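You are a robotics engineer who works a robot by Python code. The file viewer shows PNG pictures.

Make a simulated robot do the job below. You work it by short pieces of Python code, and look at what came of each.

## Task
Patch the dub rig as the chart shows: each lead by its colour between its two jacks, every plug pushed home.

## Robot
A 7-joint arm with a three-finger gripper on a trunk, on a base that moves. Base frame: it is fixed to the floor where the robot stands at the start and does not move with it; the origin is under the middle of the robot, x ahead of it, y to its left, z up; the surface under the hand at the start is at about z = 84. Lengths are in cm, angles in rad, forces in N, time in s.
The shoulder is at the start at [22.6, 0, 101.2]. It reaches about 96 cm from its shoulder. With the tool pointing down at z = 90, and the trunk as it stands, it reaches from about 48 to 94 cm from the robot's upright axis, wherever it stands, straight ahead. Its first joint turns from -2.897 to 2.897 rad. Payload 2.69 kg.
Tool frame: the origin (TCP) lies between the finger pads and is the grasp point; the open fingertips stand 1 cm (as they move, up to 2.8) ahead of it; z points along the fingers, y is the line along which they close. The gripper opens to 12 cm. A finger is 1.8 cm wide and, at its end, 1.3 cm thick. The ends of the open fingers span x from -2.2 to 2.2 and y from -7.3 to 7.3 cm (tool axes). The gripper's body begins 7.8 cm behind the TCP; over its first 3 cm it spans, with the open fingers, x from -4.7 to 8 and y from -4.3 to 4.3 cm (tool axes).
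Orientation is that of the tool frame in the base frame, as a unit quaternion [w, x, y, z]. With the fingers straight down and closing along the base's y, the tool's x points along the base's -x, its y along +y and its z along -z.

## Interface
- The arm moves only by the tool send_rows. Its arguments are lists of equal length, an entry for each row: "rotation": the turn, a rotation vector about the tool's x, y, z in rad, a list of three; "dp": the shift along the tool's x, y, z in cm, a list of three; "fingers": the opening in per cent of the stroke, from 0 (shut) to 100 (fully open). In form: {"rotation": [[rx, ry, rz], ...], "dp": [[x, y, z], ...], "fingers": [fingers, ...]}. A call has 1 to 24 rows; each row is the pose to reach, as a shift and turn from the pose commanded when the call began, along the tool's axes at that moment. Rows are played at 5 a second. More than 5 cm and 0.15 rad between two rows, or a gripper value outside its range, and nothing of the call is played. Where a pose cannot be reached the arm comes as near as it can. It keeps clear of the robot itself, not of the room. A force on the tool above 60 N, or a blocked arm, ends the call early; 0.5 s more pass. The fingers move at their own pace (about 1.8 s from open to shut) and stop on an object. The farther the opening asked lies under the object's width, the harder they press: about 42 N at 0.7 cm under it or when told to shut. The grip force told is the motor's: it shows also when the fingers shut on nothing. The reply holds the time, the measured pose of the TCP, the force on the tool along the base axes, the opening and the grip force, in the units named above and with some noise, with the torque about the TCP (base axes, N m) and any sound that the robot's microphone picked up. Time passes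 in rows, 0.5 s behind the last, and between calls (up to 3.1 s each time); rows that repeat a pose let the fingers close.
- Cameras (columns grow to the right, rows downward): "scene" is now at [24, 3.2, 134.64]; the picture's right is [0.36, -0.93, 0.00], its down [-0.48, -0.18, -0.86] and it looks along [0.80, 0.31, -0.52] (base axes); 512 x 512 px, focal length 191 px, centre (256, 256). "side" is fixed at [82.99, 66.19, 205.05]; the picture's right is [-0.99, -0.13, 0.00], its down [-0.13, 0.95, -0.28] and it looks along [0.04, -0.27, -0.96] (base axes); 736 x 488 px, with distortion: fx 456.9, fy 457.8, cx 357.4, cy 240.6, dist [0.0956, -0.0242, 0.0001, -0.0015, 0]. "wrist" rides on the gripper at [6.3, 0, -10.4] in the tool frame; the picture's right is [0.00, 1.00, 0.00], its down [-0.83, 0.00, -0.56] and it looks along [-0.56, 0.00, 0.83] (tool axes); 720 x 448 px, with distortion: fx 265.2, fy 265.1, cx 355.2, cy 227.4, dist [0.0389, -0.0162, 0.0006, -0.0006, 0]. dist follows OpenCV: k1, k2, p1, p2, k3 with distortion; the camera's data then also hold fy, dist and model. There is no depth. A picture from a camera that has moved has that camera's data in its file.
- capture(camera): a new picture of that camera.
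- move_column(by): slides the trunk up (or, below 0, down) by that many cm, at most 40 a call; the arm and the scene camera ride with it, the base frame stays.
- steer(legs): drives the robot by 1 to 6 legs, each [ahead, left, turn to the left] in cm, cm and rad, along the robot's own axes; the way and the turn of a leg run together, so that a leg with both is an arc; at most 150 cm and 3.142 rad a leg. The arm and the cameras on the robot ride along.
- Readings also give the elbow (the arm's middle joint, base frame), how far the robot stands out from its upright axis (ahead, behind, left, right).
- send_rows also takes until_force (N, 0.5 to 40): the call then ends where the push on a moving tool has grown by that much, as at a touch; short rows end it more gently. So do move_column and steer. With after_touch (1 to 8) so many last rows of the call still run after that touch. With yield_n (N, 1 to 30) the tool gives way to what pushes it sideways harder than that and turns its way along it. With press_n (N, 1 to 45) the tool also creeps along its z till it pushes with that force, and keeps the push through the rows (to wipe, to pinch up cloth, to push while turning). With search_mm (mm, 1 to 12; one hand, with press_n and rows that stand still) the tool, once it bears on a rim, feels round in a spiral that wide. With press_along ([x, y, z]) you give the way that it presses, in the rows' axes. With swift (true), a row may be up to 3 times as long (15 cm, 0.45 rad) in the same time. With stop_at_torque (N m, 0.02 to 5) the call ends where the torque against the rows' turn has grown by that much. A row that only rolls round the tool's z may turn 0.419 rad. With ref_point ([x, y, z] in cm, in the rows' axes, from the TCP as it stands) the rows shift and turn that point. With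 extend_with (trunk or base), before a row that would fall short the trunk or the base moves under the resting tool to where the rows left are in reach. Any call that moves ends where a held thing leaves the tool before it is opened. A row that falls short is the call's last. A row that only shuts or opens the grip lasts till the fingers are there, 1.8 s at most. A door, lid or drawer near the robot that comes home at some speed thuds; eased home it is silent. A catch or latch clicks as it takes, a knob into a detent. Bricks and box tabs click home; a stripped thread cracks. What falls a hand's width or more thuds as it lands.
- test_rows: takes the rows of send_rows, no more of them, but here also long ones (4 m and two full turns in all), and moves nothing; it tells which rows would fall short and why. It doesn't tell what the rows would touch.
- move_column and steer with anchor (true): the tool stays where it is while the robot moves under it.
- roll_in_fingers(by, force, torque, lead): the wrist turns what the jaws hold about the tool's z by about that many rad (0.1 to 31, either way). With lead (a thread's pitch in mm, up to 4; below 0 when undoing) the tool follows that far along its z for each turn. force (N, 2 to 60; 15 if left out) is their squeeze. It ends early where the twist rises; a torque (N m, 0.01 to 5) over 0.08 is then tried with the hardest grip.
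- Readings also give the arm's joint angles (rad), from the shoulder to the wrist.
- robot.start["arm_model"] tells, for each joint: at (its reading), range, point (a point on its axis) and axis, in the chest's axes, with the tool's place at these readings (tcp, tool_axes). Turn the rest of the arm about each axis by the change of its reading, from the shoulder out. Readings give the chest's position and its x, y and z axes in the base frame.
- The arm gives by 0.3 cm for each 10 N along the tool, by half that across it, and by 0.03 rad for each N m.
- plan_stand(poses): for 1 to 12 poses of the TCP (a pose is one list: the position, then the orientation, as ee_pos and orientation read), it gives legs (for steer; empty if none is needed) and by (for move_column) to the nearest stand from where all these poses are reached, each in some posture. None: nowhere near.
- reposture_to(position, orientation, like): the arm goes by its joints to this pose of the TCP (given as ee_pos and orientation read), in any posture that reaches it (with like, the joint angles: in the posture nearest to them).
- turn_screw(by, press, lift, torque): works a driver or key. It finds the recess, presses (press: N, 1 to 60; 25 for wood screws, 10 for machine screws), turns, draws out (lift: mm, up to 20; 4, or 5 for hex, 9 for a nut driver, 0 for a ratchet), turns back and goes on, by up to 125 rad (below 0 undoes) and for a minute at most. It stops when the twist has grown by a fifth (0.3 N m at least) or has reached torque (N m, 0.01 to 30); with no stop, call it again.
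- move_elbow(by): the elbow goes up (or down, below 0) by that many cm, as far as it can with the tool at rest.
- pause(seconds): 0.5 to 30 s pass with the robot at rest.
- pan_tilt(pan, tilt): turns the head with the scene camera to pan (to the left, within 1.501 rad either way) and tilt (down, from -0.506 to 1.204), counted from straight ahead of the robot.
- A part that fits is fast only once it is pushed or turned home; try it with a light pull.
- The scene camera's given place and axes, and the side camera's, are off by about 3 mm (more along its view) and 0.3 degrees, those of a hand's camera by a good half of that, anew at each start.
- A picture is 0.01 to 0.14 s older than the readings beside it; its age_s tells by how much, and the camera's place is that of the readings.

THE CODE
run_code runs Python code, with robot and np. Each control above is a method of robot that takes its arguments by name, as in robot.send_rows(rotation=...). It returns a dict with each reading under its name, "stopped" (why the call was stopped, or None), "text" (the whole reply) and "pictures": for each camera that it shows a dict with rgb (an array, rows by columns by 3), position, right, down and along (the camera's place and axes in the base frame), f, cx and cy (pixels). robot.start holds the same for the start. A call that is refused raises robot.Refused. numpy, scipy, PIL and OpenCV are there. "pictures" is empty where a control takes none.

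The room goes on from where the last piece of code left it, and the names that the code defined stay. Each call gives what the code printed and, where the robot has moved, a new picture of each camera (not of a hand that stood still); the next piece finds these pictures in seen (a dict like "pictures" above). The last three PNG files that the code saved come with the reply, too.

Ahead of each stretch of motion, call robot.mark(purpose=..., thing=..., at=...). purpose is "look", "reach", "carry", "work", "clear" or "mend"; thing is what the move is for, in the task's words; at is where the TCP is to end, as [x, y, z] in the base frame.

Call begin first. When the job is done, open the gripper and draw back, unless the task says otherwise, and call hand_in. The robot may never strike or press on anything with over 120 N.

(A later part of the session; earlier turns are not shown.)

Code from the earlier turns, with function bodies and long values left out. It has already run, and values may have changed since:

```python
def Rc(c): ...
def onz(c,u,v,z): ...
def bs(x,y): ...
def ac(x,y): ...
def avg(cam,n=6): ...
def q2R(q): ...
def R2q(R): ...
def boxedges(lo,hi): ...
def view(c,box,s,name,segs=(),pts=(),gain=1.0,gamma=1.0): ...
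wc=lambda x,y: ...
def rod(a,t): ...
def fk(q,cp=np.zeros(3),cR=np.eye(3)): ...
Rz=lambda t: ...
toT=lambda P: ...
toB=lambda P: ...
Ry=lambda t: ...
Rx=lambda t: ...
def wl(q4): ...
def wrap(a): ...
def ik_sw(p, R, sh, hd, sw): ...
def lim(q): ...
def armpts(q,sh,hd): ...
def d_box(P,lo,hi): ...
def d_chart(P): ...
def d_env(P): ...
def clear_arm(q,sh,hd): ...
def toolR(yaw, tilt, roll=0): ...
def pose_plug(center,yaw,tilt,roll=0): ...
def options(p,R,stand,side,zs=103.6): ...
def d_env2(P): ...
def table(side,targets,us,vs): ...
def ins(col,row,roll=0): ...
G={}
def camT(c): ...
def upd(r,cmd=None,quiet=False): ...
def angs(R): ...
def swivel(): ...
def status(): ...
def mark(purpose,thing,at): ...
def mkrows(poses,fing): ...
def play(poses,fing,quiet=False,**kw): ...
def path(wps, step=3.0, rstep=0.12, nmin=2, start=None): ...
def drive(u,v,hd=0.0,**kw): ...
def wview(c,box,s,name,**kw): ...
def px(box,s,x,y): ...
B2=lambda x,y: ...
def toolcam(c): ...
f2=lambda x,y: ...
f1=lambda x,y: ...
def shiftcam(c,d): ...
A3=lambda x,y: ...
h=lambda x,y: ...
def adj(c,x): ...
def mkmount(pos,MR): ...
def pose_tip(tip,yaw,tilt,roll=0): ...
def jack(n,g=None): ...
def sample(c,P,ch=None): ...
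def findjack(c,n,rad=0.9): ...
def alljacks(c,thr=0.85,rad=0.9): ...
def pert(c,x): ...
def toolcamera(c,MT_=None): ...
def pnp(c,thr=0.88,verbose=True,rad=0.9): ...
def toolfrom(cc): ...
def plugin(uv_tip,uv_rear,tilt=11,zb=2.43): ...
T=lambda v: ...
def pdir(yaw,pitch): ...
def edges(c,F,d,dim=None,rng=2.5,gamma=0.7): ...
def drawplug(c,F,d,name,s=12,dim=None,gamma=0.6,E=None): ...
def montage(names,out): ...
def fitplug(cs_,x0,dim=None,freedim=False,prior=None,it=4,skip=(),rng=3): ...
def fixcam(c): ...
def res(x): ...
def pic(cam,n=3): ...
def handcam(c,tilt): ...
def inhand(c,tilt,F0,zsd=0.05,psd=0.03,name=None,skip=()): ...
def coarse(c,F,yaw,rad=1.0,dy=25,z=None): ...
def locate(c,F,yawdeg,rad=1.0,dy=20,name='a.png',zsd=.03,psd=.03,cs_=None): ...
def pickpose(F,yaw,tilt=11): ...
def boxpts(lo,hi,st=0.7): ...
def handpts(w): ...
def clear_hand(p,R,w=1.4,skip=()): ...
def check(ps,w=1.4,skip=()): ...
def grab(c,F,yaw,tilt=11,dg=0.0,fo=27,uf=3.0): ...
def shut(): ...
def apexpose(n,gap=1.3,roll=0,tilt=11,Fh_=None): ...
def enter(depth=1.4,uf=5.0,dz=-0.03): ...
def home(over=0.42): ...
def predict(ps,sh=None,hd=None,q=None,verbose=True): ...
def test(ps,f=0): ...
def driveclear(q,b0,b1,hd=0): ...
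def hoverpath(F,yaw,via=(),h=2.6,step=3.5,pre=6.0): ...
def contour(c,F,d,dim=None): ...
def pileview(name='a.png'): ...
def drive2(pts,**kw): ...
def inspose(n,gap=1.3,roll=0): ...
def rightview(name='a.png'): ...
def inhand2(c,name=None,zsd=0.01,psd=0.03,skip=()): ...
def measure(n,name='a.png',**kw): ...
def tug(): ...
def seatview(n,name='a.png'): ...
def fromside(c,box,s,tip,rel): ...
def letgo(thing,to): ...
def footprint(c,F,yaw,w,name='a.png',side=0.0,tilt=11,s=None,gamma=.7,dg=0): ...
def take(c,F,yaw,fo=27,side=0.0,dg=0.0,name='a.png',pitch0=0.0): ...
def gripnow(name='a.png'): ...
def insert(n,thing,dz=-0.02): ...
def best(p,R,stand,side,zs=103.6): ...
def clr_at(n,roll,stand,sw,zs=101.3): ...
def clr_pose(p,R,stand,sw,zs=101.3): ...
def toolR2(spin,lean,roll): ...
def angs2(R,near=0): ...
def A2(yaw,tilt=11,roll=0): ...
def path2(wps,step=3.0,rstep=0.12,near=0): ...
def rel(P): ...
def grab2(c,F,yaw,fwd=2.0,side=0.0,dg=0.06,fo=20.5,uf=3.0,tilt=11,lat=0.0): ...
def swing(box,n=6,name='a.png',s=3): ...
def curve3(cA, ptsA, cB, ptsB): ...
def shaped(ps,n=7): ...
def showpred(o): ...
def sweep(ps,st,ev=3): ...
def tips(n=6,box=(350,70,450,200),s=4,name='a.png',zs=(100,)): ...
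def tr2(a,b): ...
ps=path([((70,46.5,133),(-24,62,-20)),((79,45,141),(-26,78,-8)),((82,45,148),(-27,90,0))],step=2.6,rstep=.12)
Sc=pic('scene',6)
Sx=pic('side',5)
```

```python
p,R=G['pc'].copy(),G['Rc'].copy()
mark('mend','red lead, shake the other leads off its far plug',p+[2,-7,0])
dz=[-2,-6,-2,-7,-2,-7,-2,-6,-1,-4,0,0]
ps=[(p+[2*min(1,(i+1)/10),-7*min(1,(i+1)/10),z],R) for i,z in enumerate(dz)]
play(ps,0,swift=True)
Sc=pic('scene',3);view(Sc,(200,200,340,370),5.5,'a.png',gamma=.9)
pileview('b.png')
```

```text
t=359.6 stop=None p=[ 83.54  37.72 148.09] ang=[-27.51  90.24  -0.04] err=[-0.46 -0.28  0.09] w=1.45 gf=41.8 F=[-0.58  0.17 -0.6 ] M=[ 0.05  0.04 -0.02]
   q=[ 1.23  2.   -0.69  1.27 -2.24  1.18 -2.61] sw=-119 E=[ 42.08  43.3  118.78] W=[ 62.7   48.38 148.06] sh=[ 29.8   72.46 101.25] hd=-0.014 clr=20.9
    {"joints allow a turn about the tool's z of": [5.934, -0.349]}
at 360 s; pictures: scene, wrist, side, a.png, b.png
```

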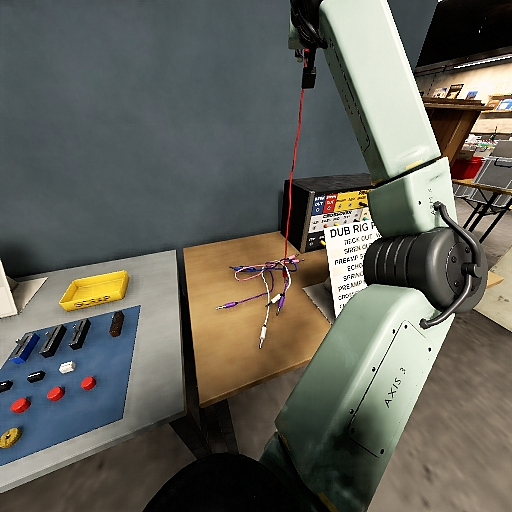

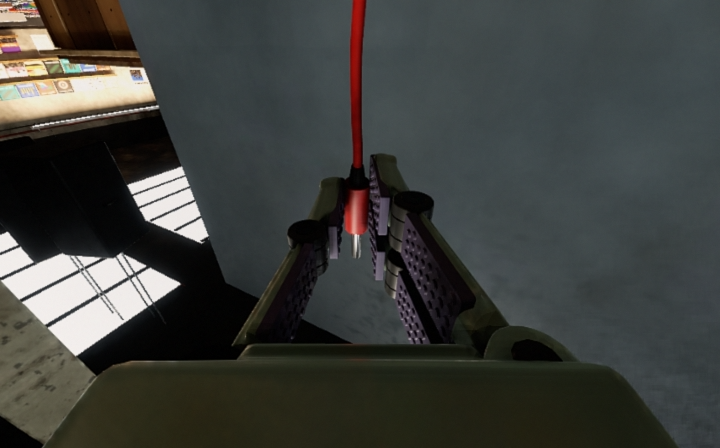

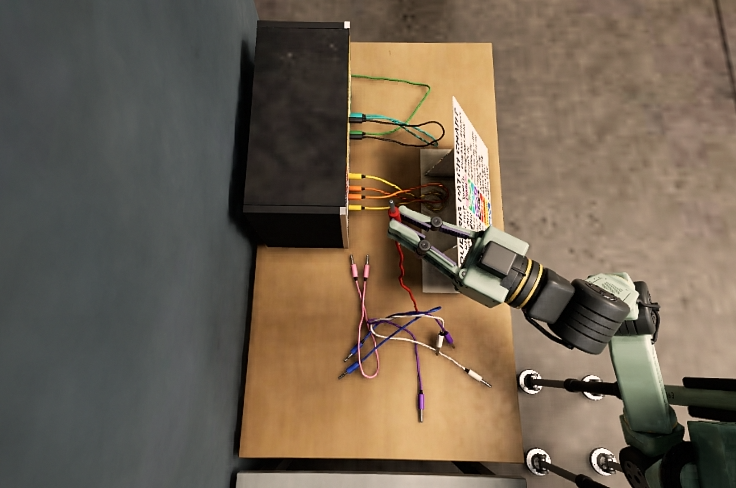

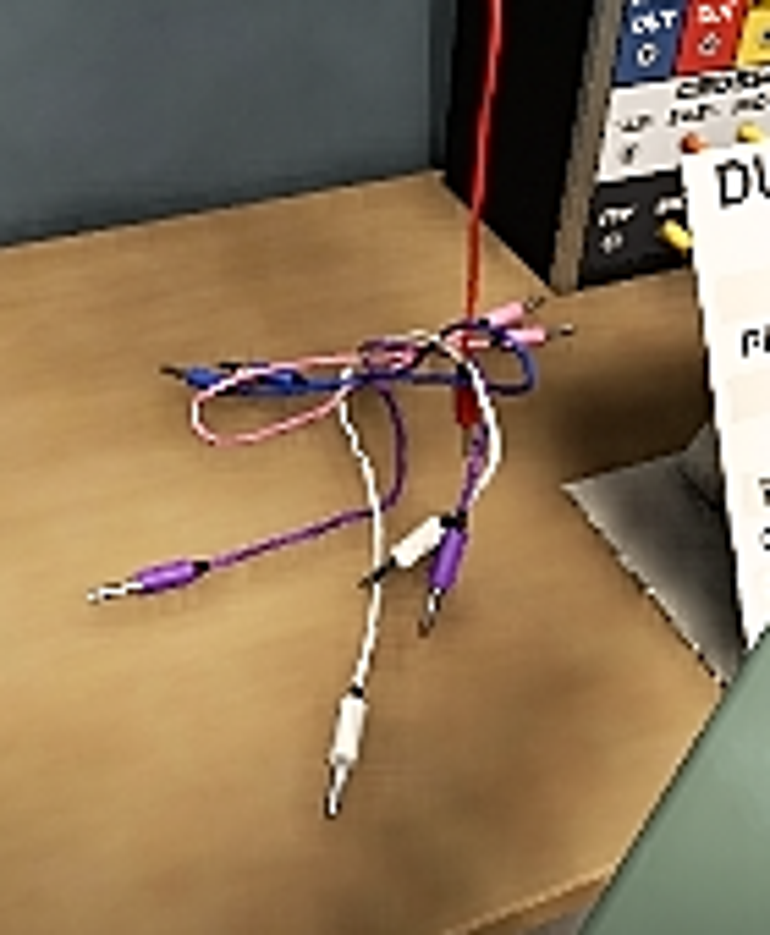

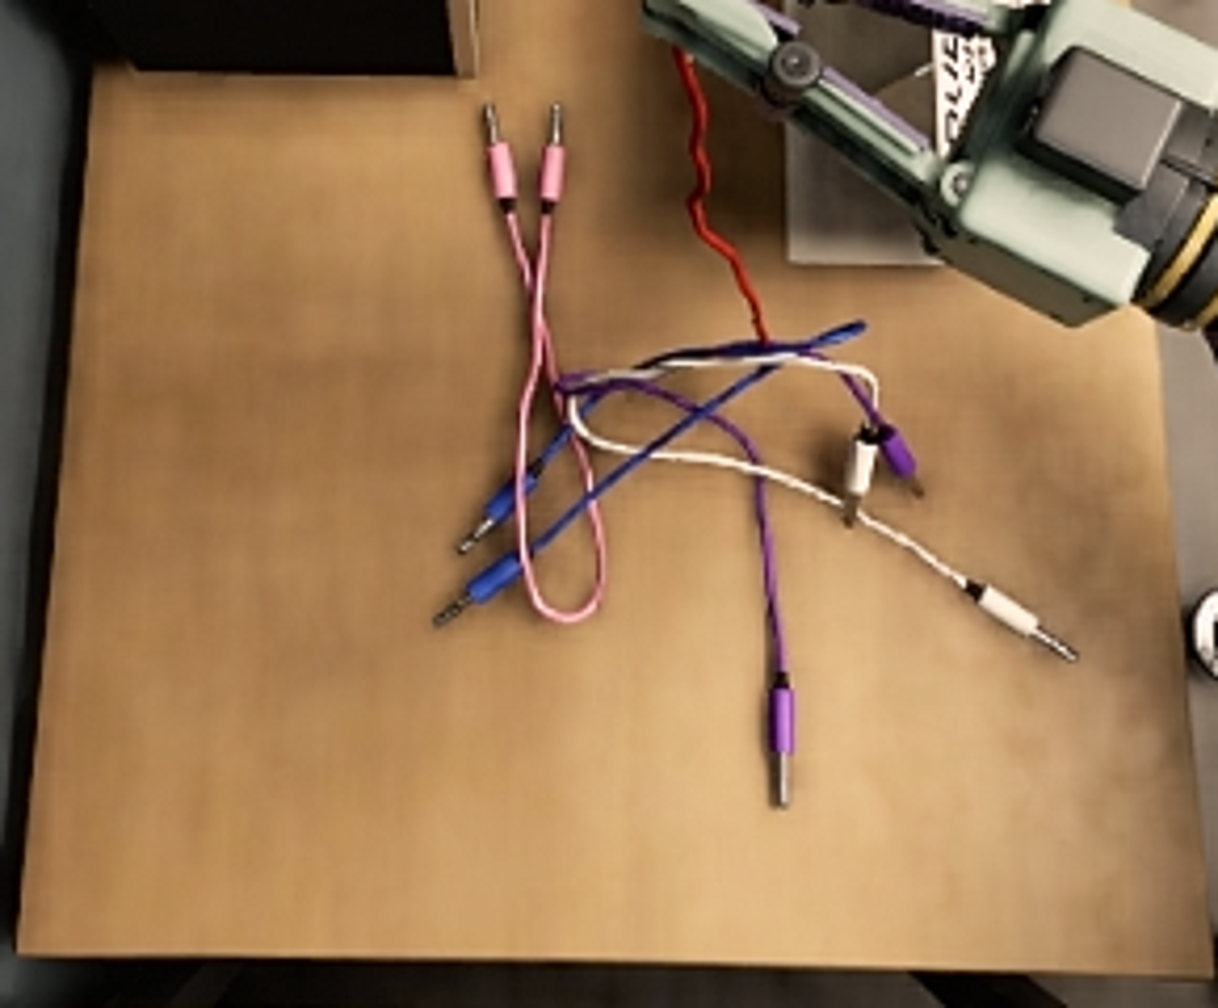

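```python
Sc=pic('scene',8);Sx=pic('side',6)
view(Sc,(258,245,308,305),16,'a.png',gamma=.75)
view(Sx,(365,290,455,350),13,'b.png',gamma=.65)
print(G['r']['head pan, tilt'])
```

```text
[-0.353, 0.6]
at 360 s; pictures: a.png, b.png
```

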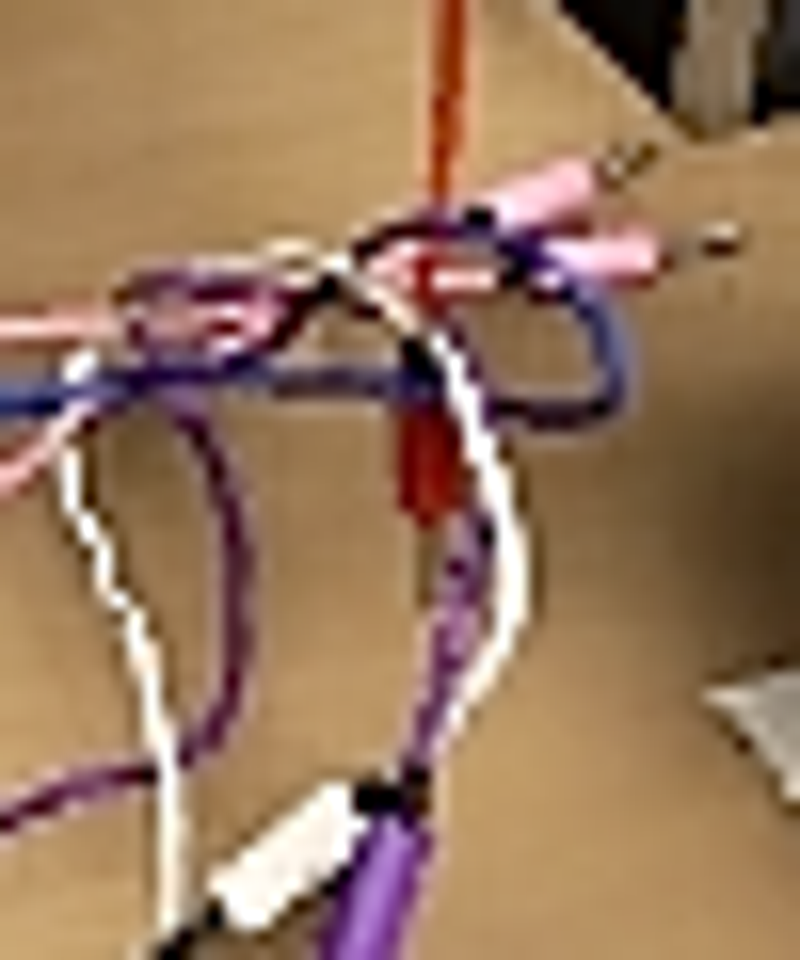

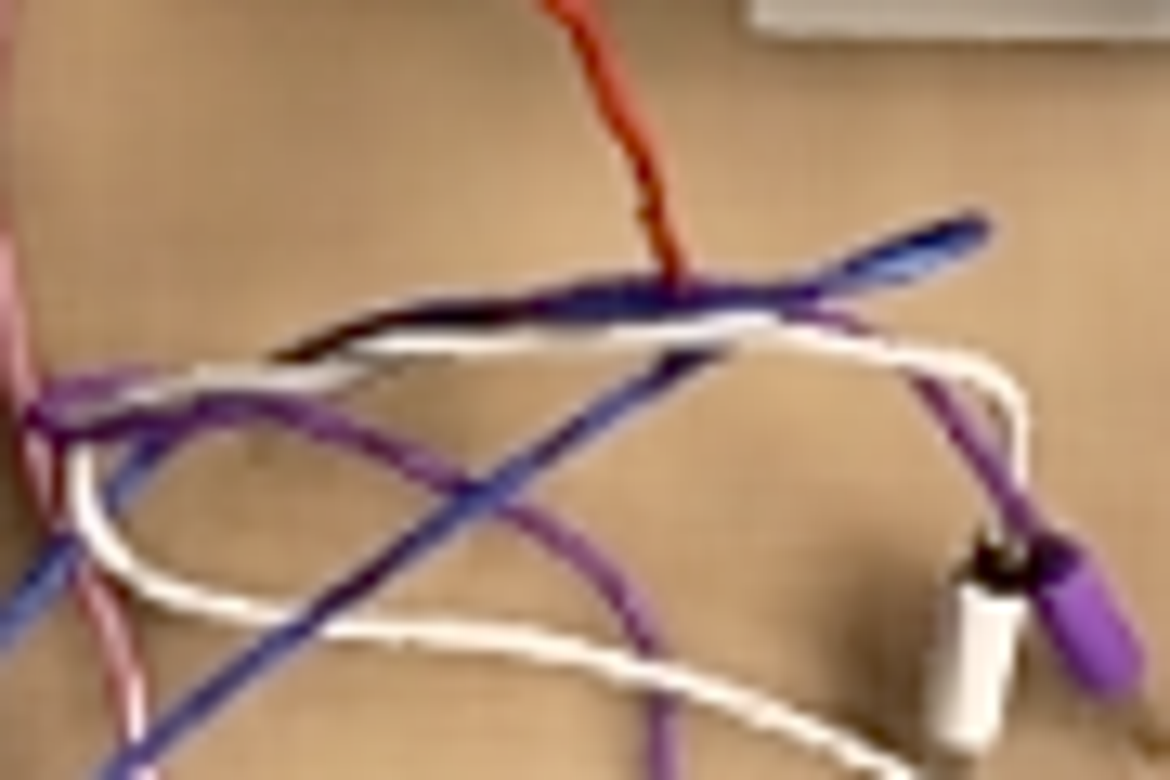

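```python
ps=path([((79,44,146),(-25,88,0)),((76,51,141.5),(-22,82,0)),((73,59,136),(-17,74,0)),((71.5,63,132),(-15,66,0))],step=2.8)
o=predict(ps);test(ps,0)
mark('mend','red lead, lay its far plug over the caught cables',ps[-1][0])
play(ps,0)
Sc=pic('scene',4);view(Sc,(190,220,330,370),6,'a.png',gamma=.85)
Sx=pic('side',4);view(Sx,(330,270,510,430),6,'b.png',gamma=.8)
```

```text
pred q_end [ 1.27  1.99 -0.52  1.97 -1.79  1.77 -2.15] sw [-119, -119, -116, -113, -110, -107, -104] -102 min clr 20.9 min lim 0.17
every row is in reach
t=362.9 stop=None p=[ 71.41  62.86 132.19] ang=[-15.57  66.4   -0.24] err=[-0.09 -0.14  0.19] w=1.45 gf=41.5 F=[ 0.74  0.31 -0.3 ] M=[0.   0.04 0.01]
   q=[ 1.29  1.99 -0.53  1.97 -1.79  1.76 -2.14] sw=-102 E=[ 39.94  42.5  118.74] W=[ 50.7   68.43 141.56] sh=[ 29.79  72.46 101.2 ] hd=-0.014 clr=20.9
    {"joints allow a turn about the tool's z of": [5.236, -0.524]}
at 363 s; pictures: scene, wrist, side, a.png, b.png
```

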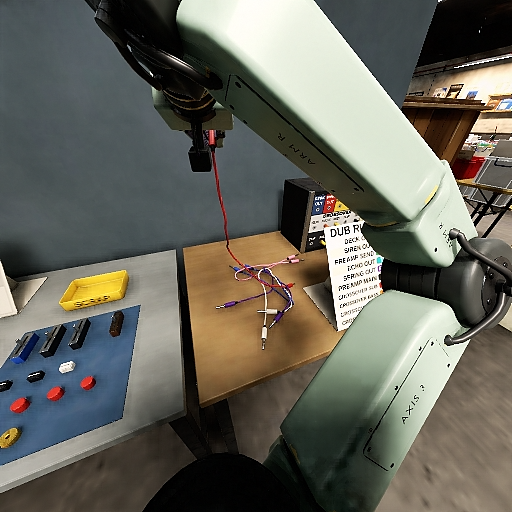

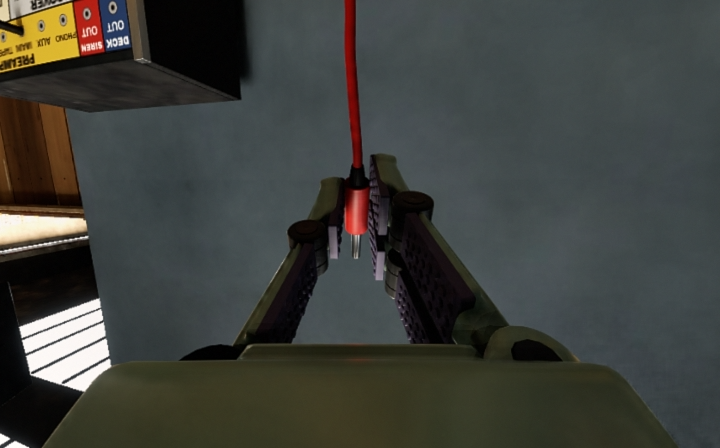

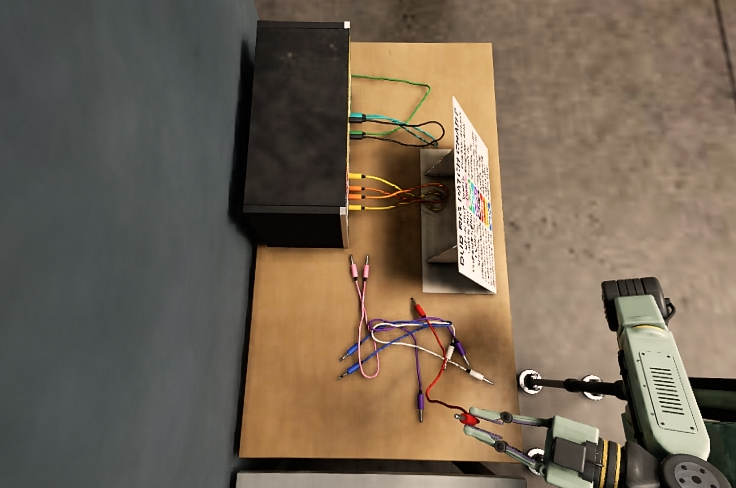

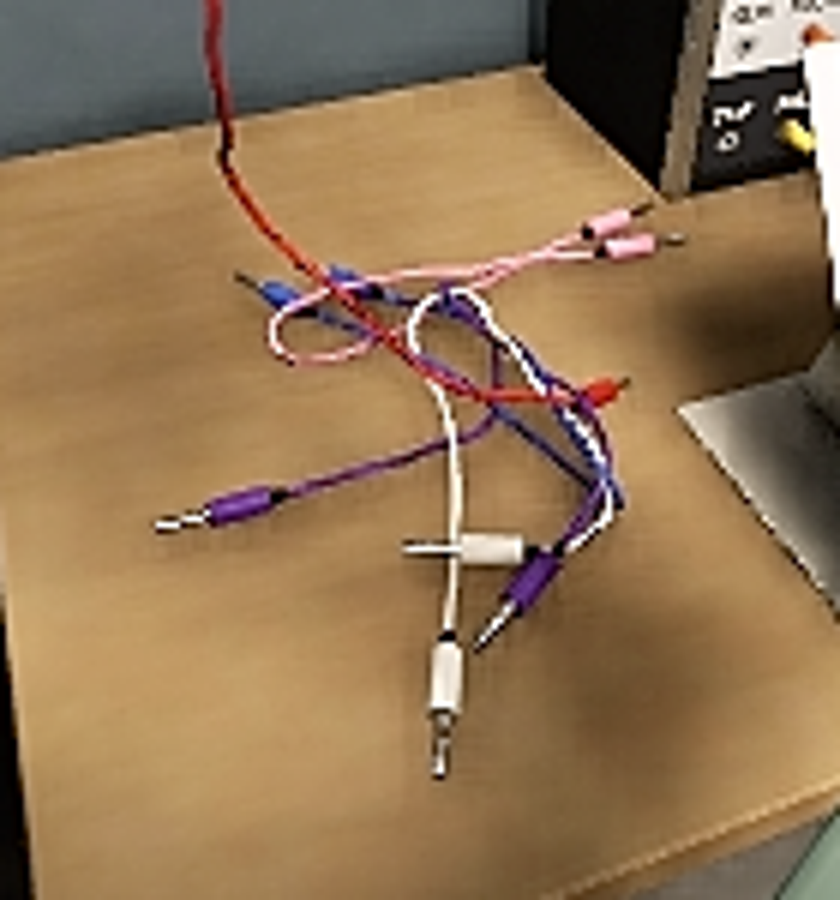

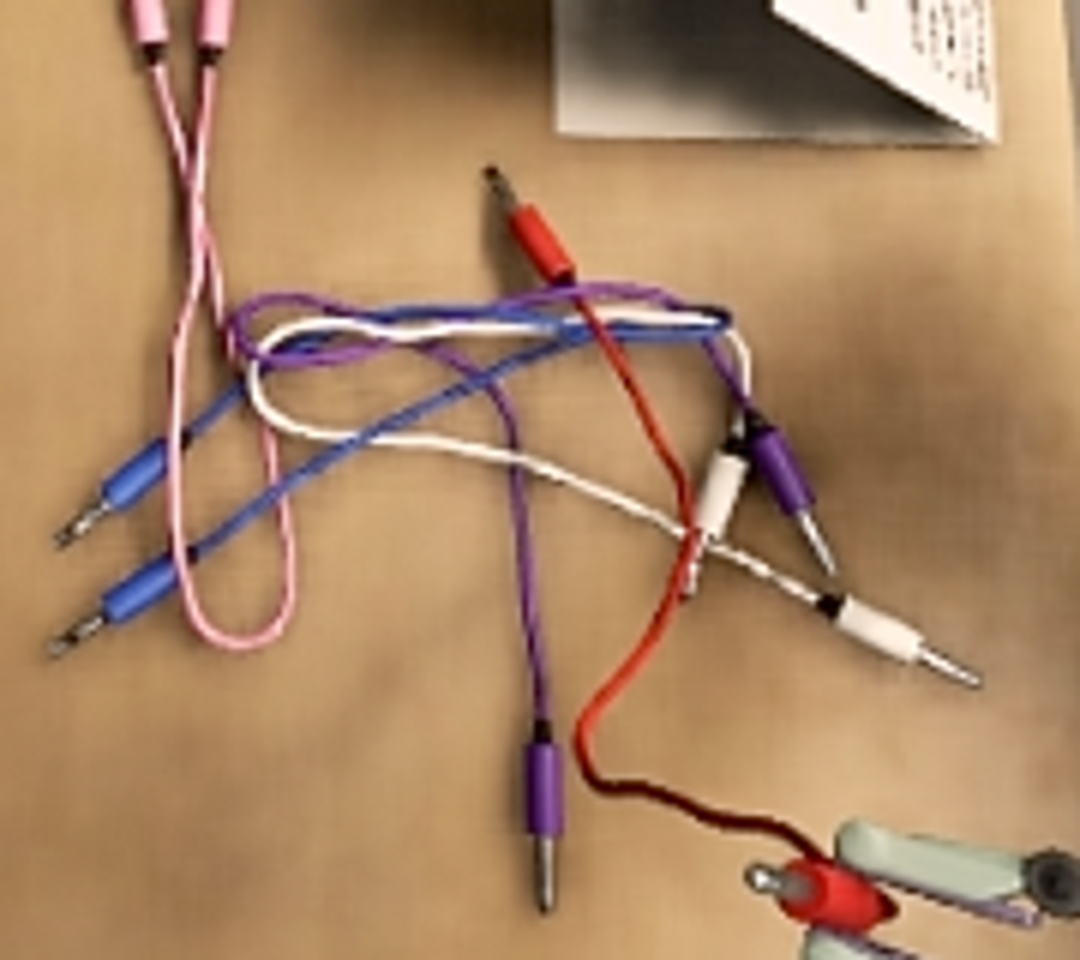

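```python
bx=(330,270,510,430)
tip=onz(Sx,*px(bx,6,490,172),84.3);print(tip)
ps=path([((73,52,137.5),(-20,75,0)),((74.5,42,142.5),(-28,85,0)),((76,36,143.5),(-33,87,0))],step=2.6)
o=predict(ps);test(ps,0)
play(ps,0)
Sc=pic('scene',5);view(Sc,(230,225,330,345),8,'a.png',gamma=.8)
Sx=pic('side',4);view(Sx,(330,240,510,400),6,'b.png',gamma=.75)
```

```text
[76.32 36.75 84.3 ]
pred q_end [ 1.42  1.91 -0.62  1.56 -2.23  1.34 -2.51] sw [-103, -109, -115, -118, -120, -120, -120] -120 min clr 20.9 min lim 0.18
every row is in reach
t=366.2 stop=None p=[ 75.54  35.83 143.55] ang=[-33.17  87.45  -0.24] err=[-0.46 -0.17  0.05] w=1.45 gf=41.9 F=[ 0.05 -0.41 -0.4 ] M=[ 0.05 -0.01  0.01]
   q=[ 1.42  1.9  -0.61  1.57 -2.25  1.35 -2.51] sw=-121 E=[ 36.35  39.87 115.38] W=[ 55.87  48.53 144.57] sh=[ 29.79  72.47 101.16] hd=-0.014 clr=20.9
    {"joints allow a turn about the tool's z of": [5.934, -0.524]}
at 366 s; pictures: scene, wrist, side, a.png, b.png
```

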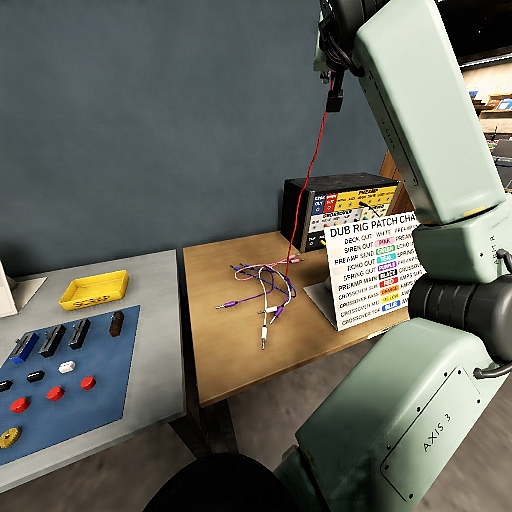

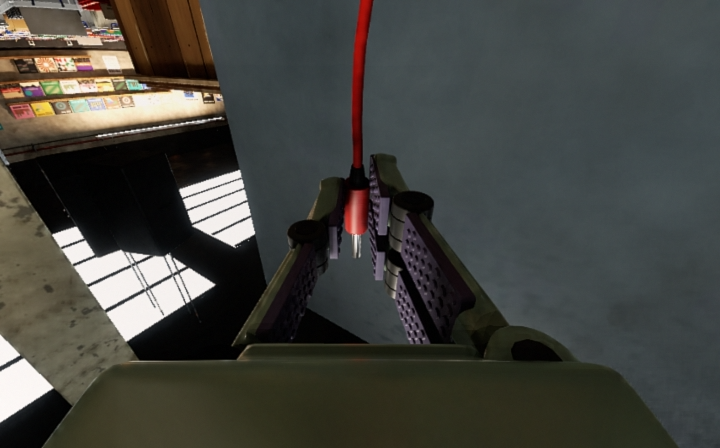

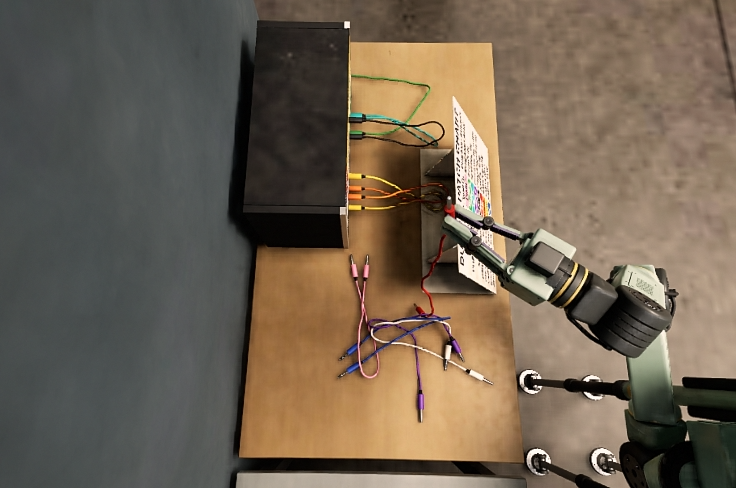

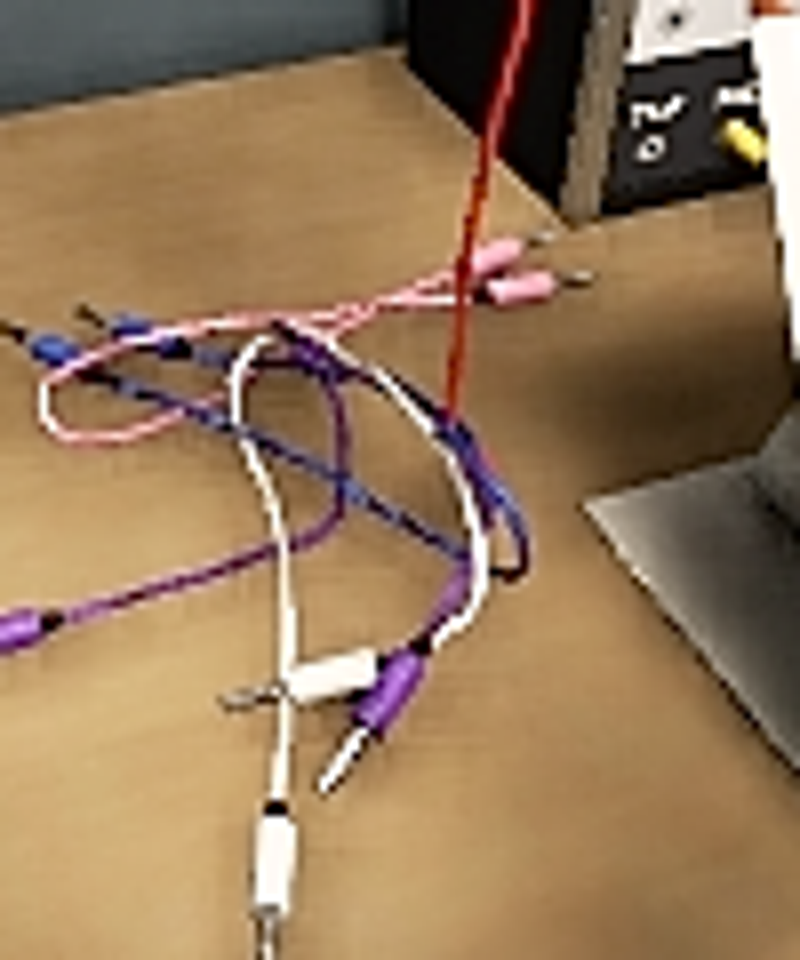

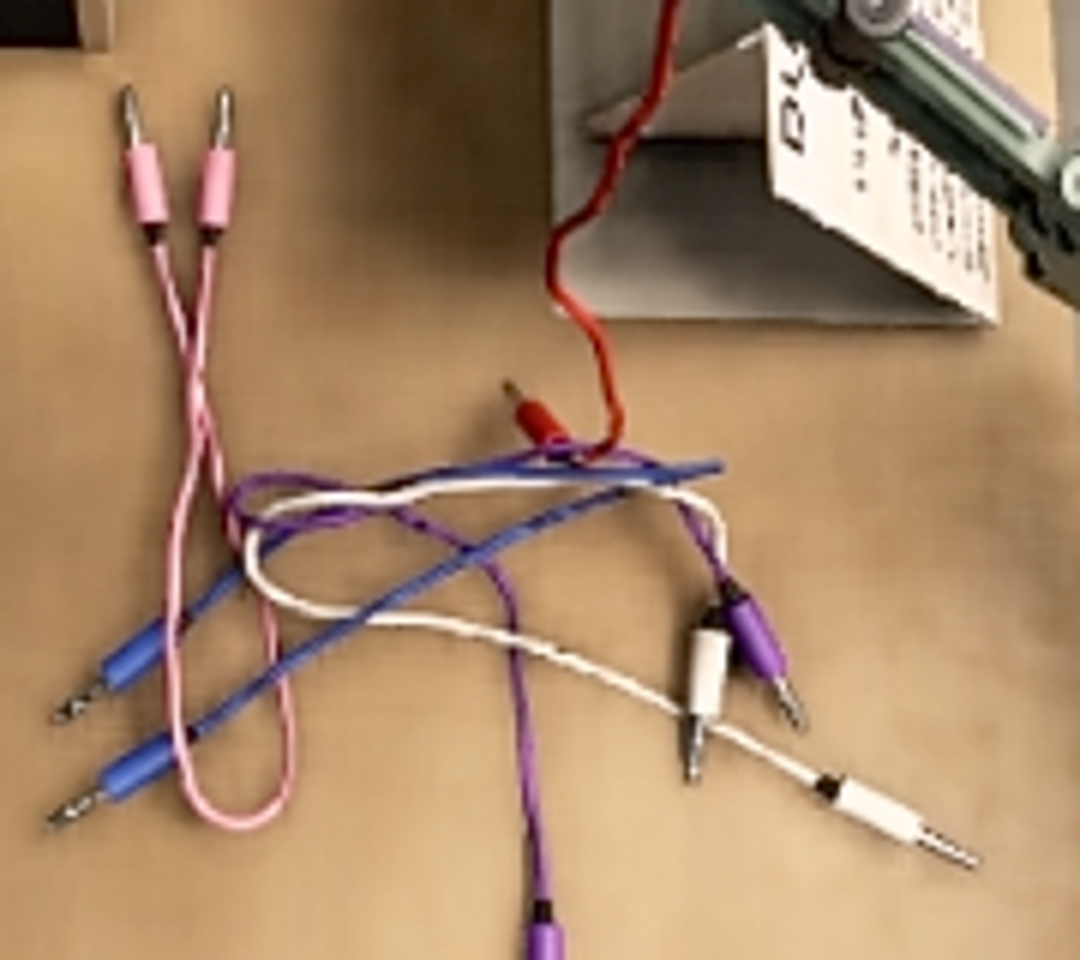

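```python
ps=path([((78,44,149),(-27,94,0)),((80,50,155),(-23,100,0))],step=3.0)
pe,Re=ps[-1]
sh_=[(0,2,-5),(0,5,3),(0,2,-6),(0,-3,3),(0,-5,-6),(0,-1,3),(0,4,-6),(0,6,3),(0,2,-6),(0,-3,3),(0,-3,-5),(0,0,0),(0,0,0)]
ps+=[(pe+np.array(d,float),Re) for d in sh_]
print(len(ps));o=predict(ps);test(ps,0)
mark('mend','red lead, shake the other leads off its far plug',pe)
play(ps,0,swift=True)
Sc=pic('scene',2);view(Sc,(190,170,340,370),5,'a.png',gamma=.85)
Sx=pic('side',2);view(Sx,(310,250,520,440),5,'b.png',gamma=.8)
```

```text
21
pred q_end [ 1.02  2.   -0.48  1.43 -2.48  1.34 -2.59] sw [-121, -117, -112, -117, -132, -118, -132] -129 min clr 16.9 min lim 0.02
every row is in reach
t=371.5 stop=None p=[ 79.54  49.81 155.11] ang=[-23.36 100.29  -0.27] err=[-0.46 -0.19  0.11] w=1.45 gf=42.2 F=[ 0.32  0.16 -0.4 ] M=[-0.02  0.03  0.  ]
   q=[ 1.09  2.03 -0.52  1.43 -2.44  1.31 -2.55] sw=-124 E=[ 45.37  45.57 119.69] W=[ 58.23  58.62 150.89] sh=[ 29.76  72.4  101.11] hd=-0.014 clr=20.9
    {"joints allow a turn about the tool's z of": [5.934, -0.524]}
at 373 s; pictures: scene, wrist, side, a.png, b.png
```

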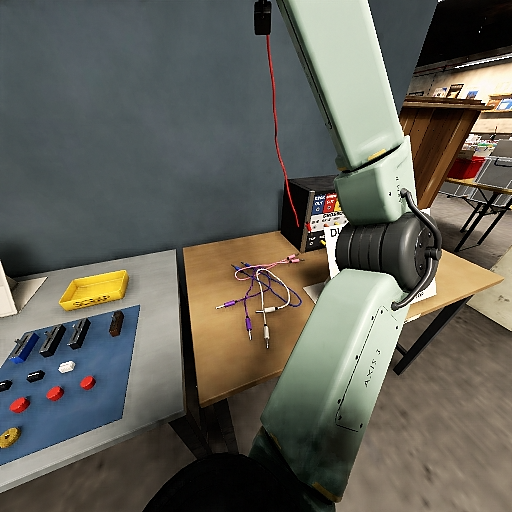

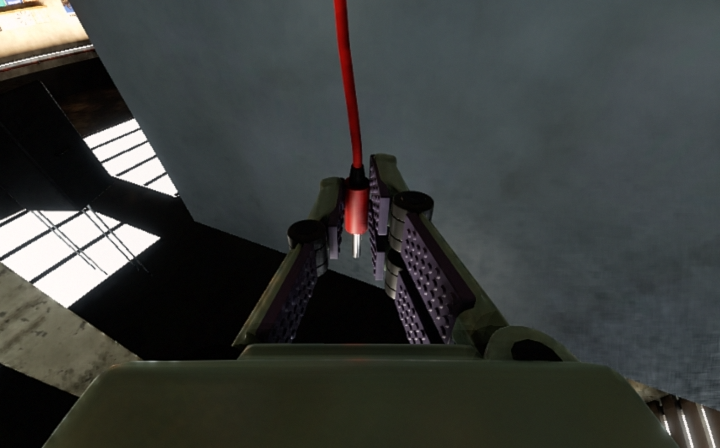

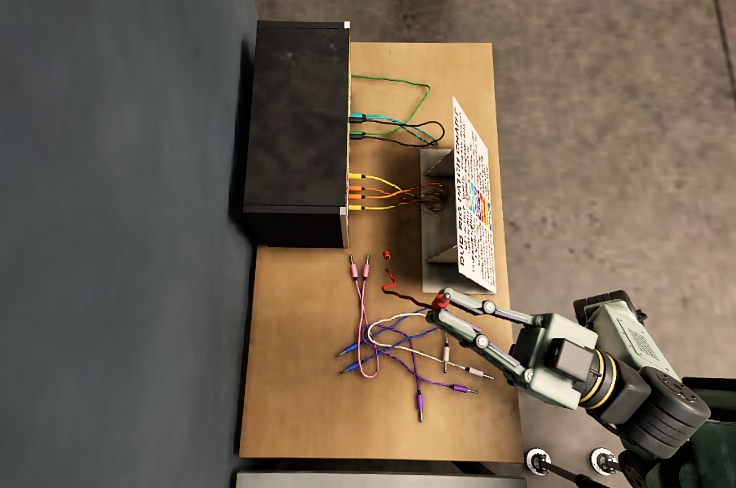

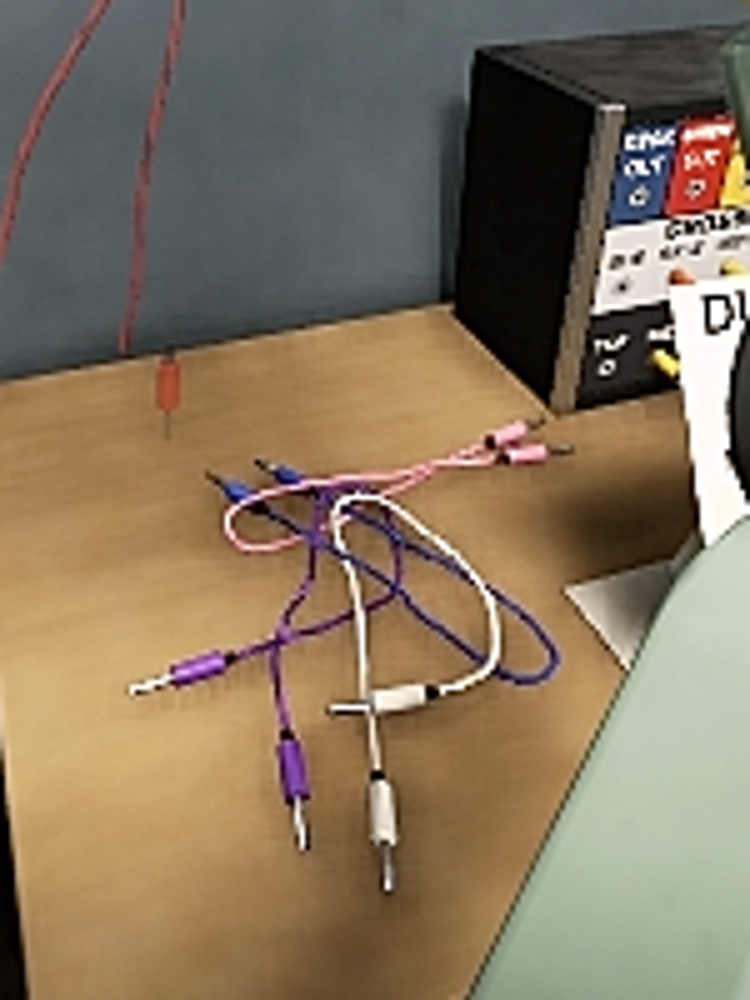

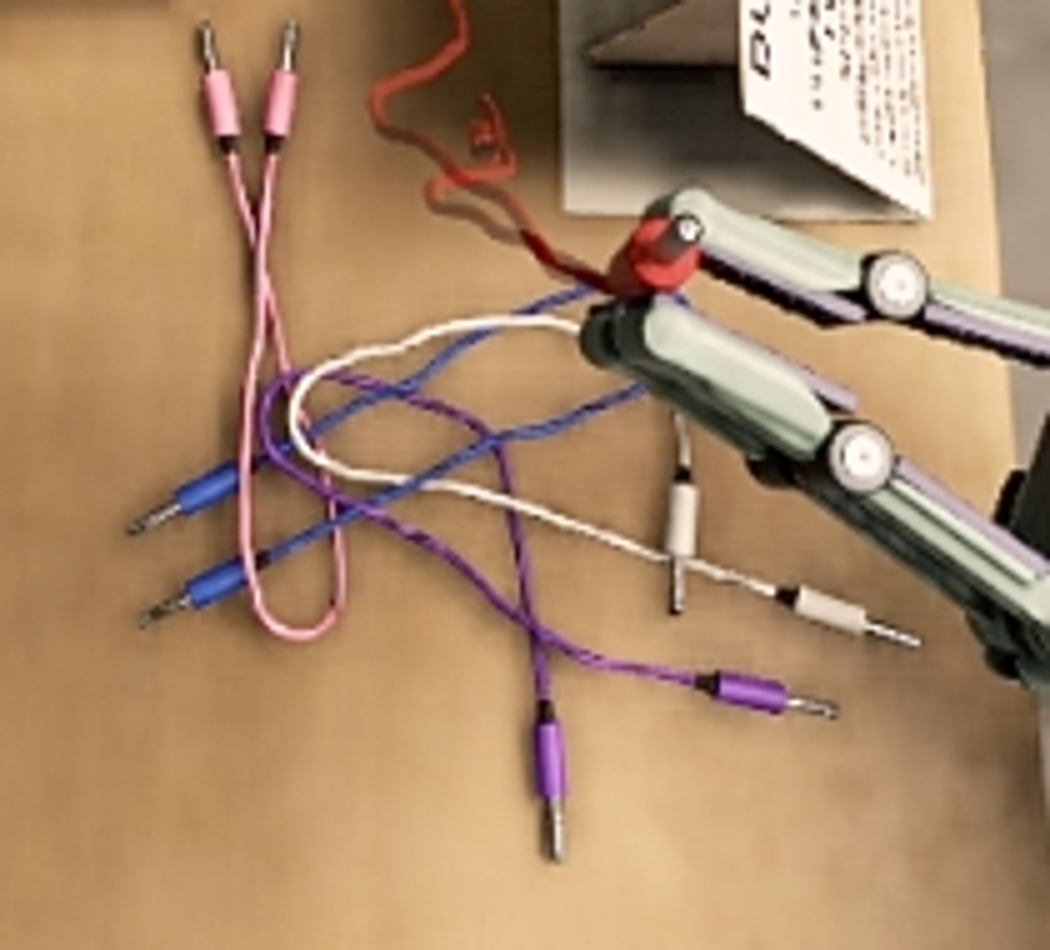

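```python
mark('carry','red lead, first plug to AMPS SUB',inspose('b4',1.7,0)[0])
upd(robot.pause(seconds=18),(G['pc'],G['Rc']),True)
swing((340,250,500,400),6)
```

```text
at 392 s; pictures: scene, wrist, side, a.png
```

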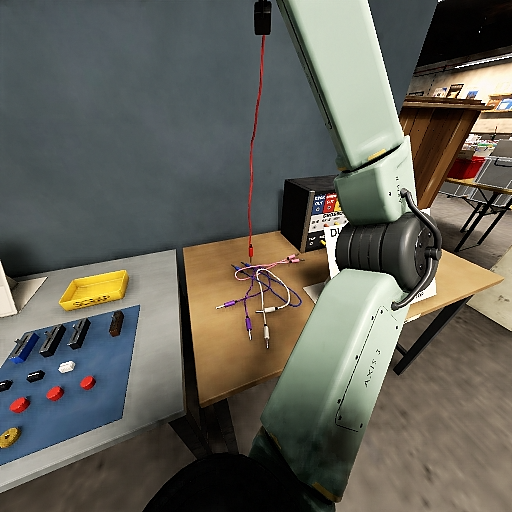

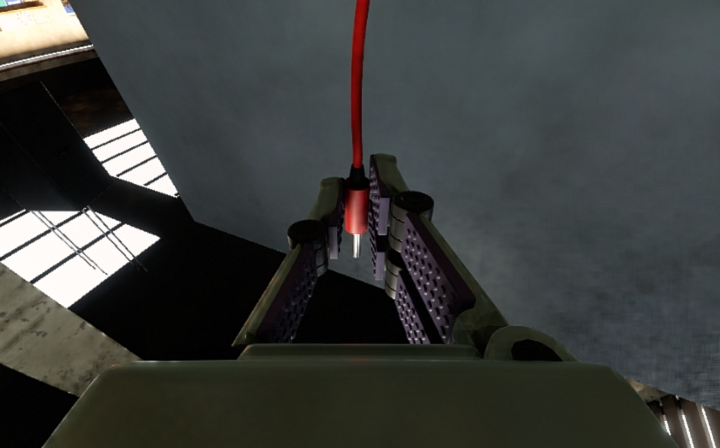

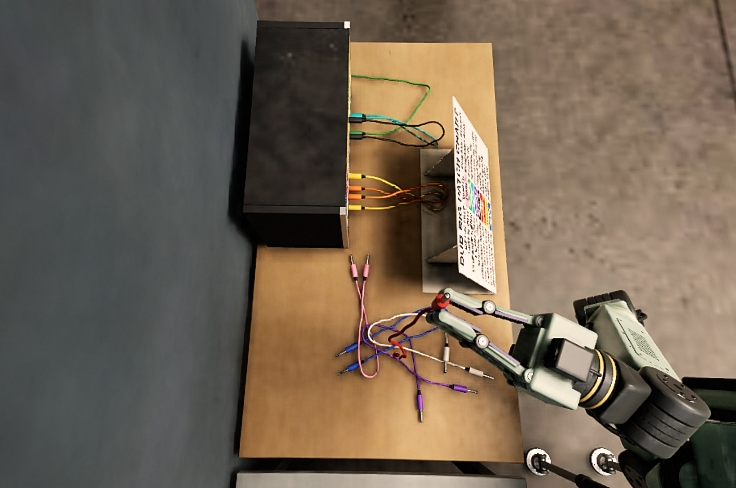

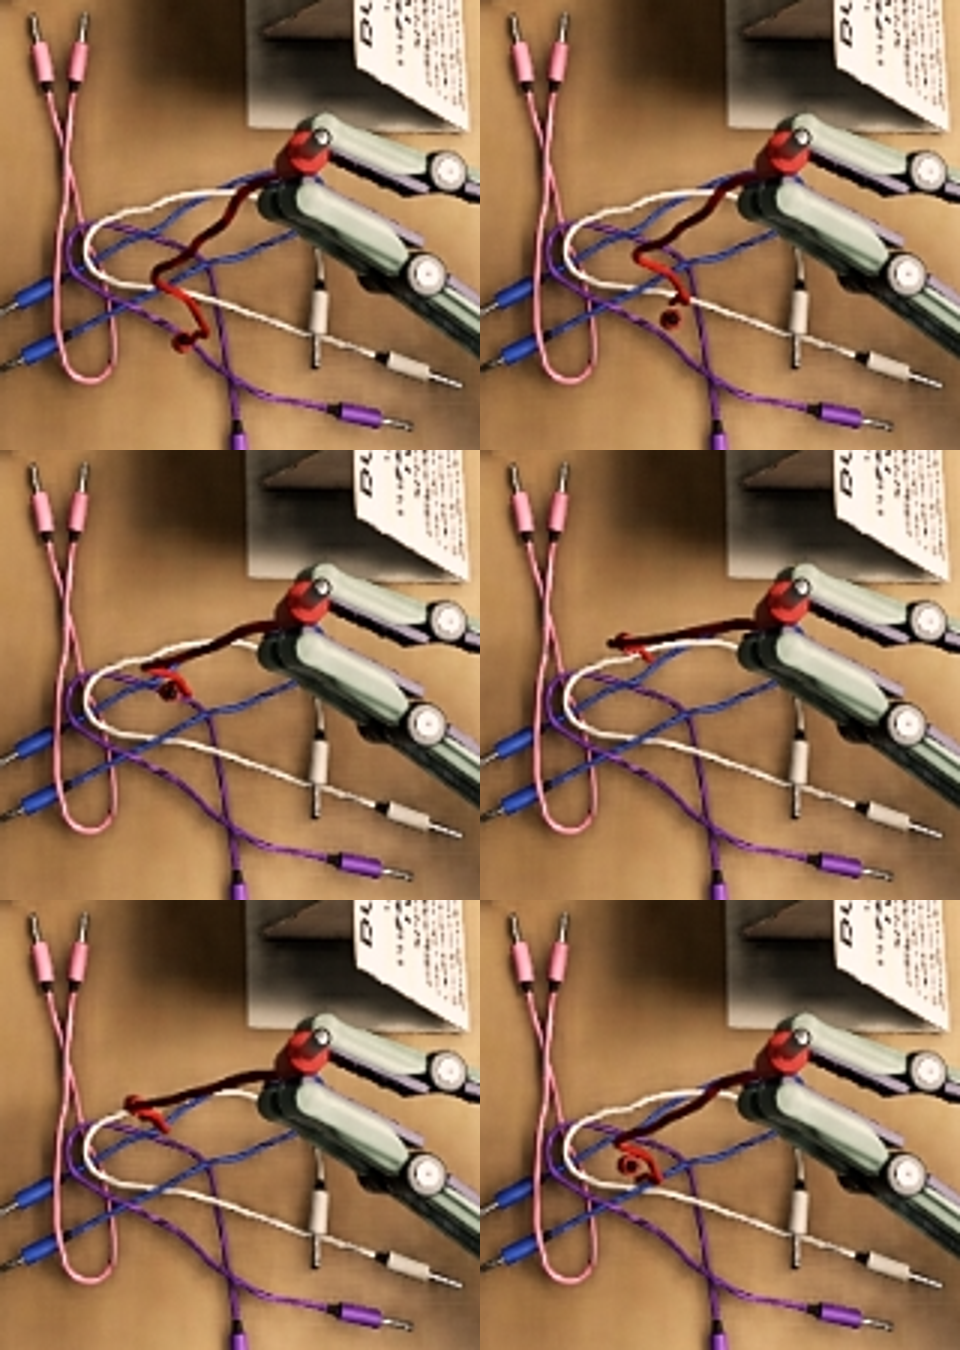

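```python
ps=shaped(path([((75,53,163.5),(-20,111,0))],step=3.0))
o=predict(ps);test(ps,0)
play(ps,0)
driveclear(G['q'],G['base'],(6.5,-13))
drive(6.5,-13,0)
Sc=pic('scene',1);view(Sc,(90,150,340,440),3.5,'b.png',gamma=.8)
```

```text
pred q_end [ 1.1   2.14 -0.46  1.36 -2.42  1.17 -2.55] sw [-124, -124, -124, -124, -124, -124, -124, -124, -124, -124, -124] -124 min clr 20.8 min lim 0.03
every row is in reach
t=398.5 stop=None p=[ 74.83  52.65 163.47] ang=[-20.2  111.08  -0.01] err=[-0.17 -0.35 -0.03] w=1.45 gf=41.8 F=[-0.15 -0.39 -0.4 ] M=[ 0.05  0.02 -0.03]
   q=[ 1.08  2.12 -0.43  1.36 -2.45  1.19 -2.58] sw=-127 E=[ 44.39  47.32 122.74] W=[ 54.12  60.09 155.16] sh=[ 29.76  72.4  101.16] hd=-0.014 clr=20.9
    {"joints allow a turn about the tool's z of": [5.934, -0.349]}
drive clearance arm/hand [21.   40.47]
t=405.9 stop=None p=[ 75.46 -30.74 163.64] ang=[-18.95 110.89  -0.01] err=[0. 0. 0.] w=1.45 gf=42.1 F=[0.35 0.36 0.4 ] M=[0.01 0.03 0.  ]
   q=[ 1.08  2.12 -0.43  1.36 -2.45  1.19 -2.58] sw=-127 E=[ 45.22 -36.63 122.74] W=[ 54.58 -23.55 155.14] sh=[ 29.92 -11.96 101.16] hd=0.013 clr=20.8
at 406 s; pictures: scene, wrist, side, b.png
```

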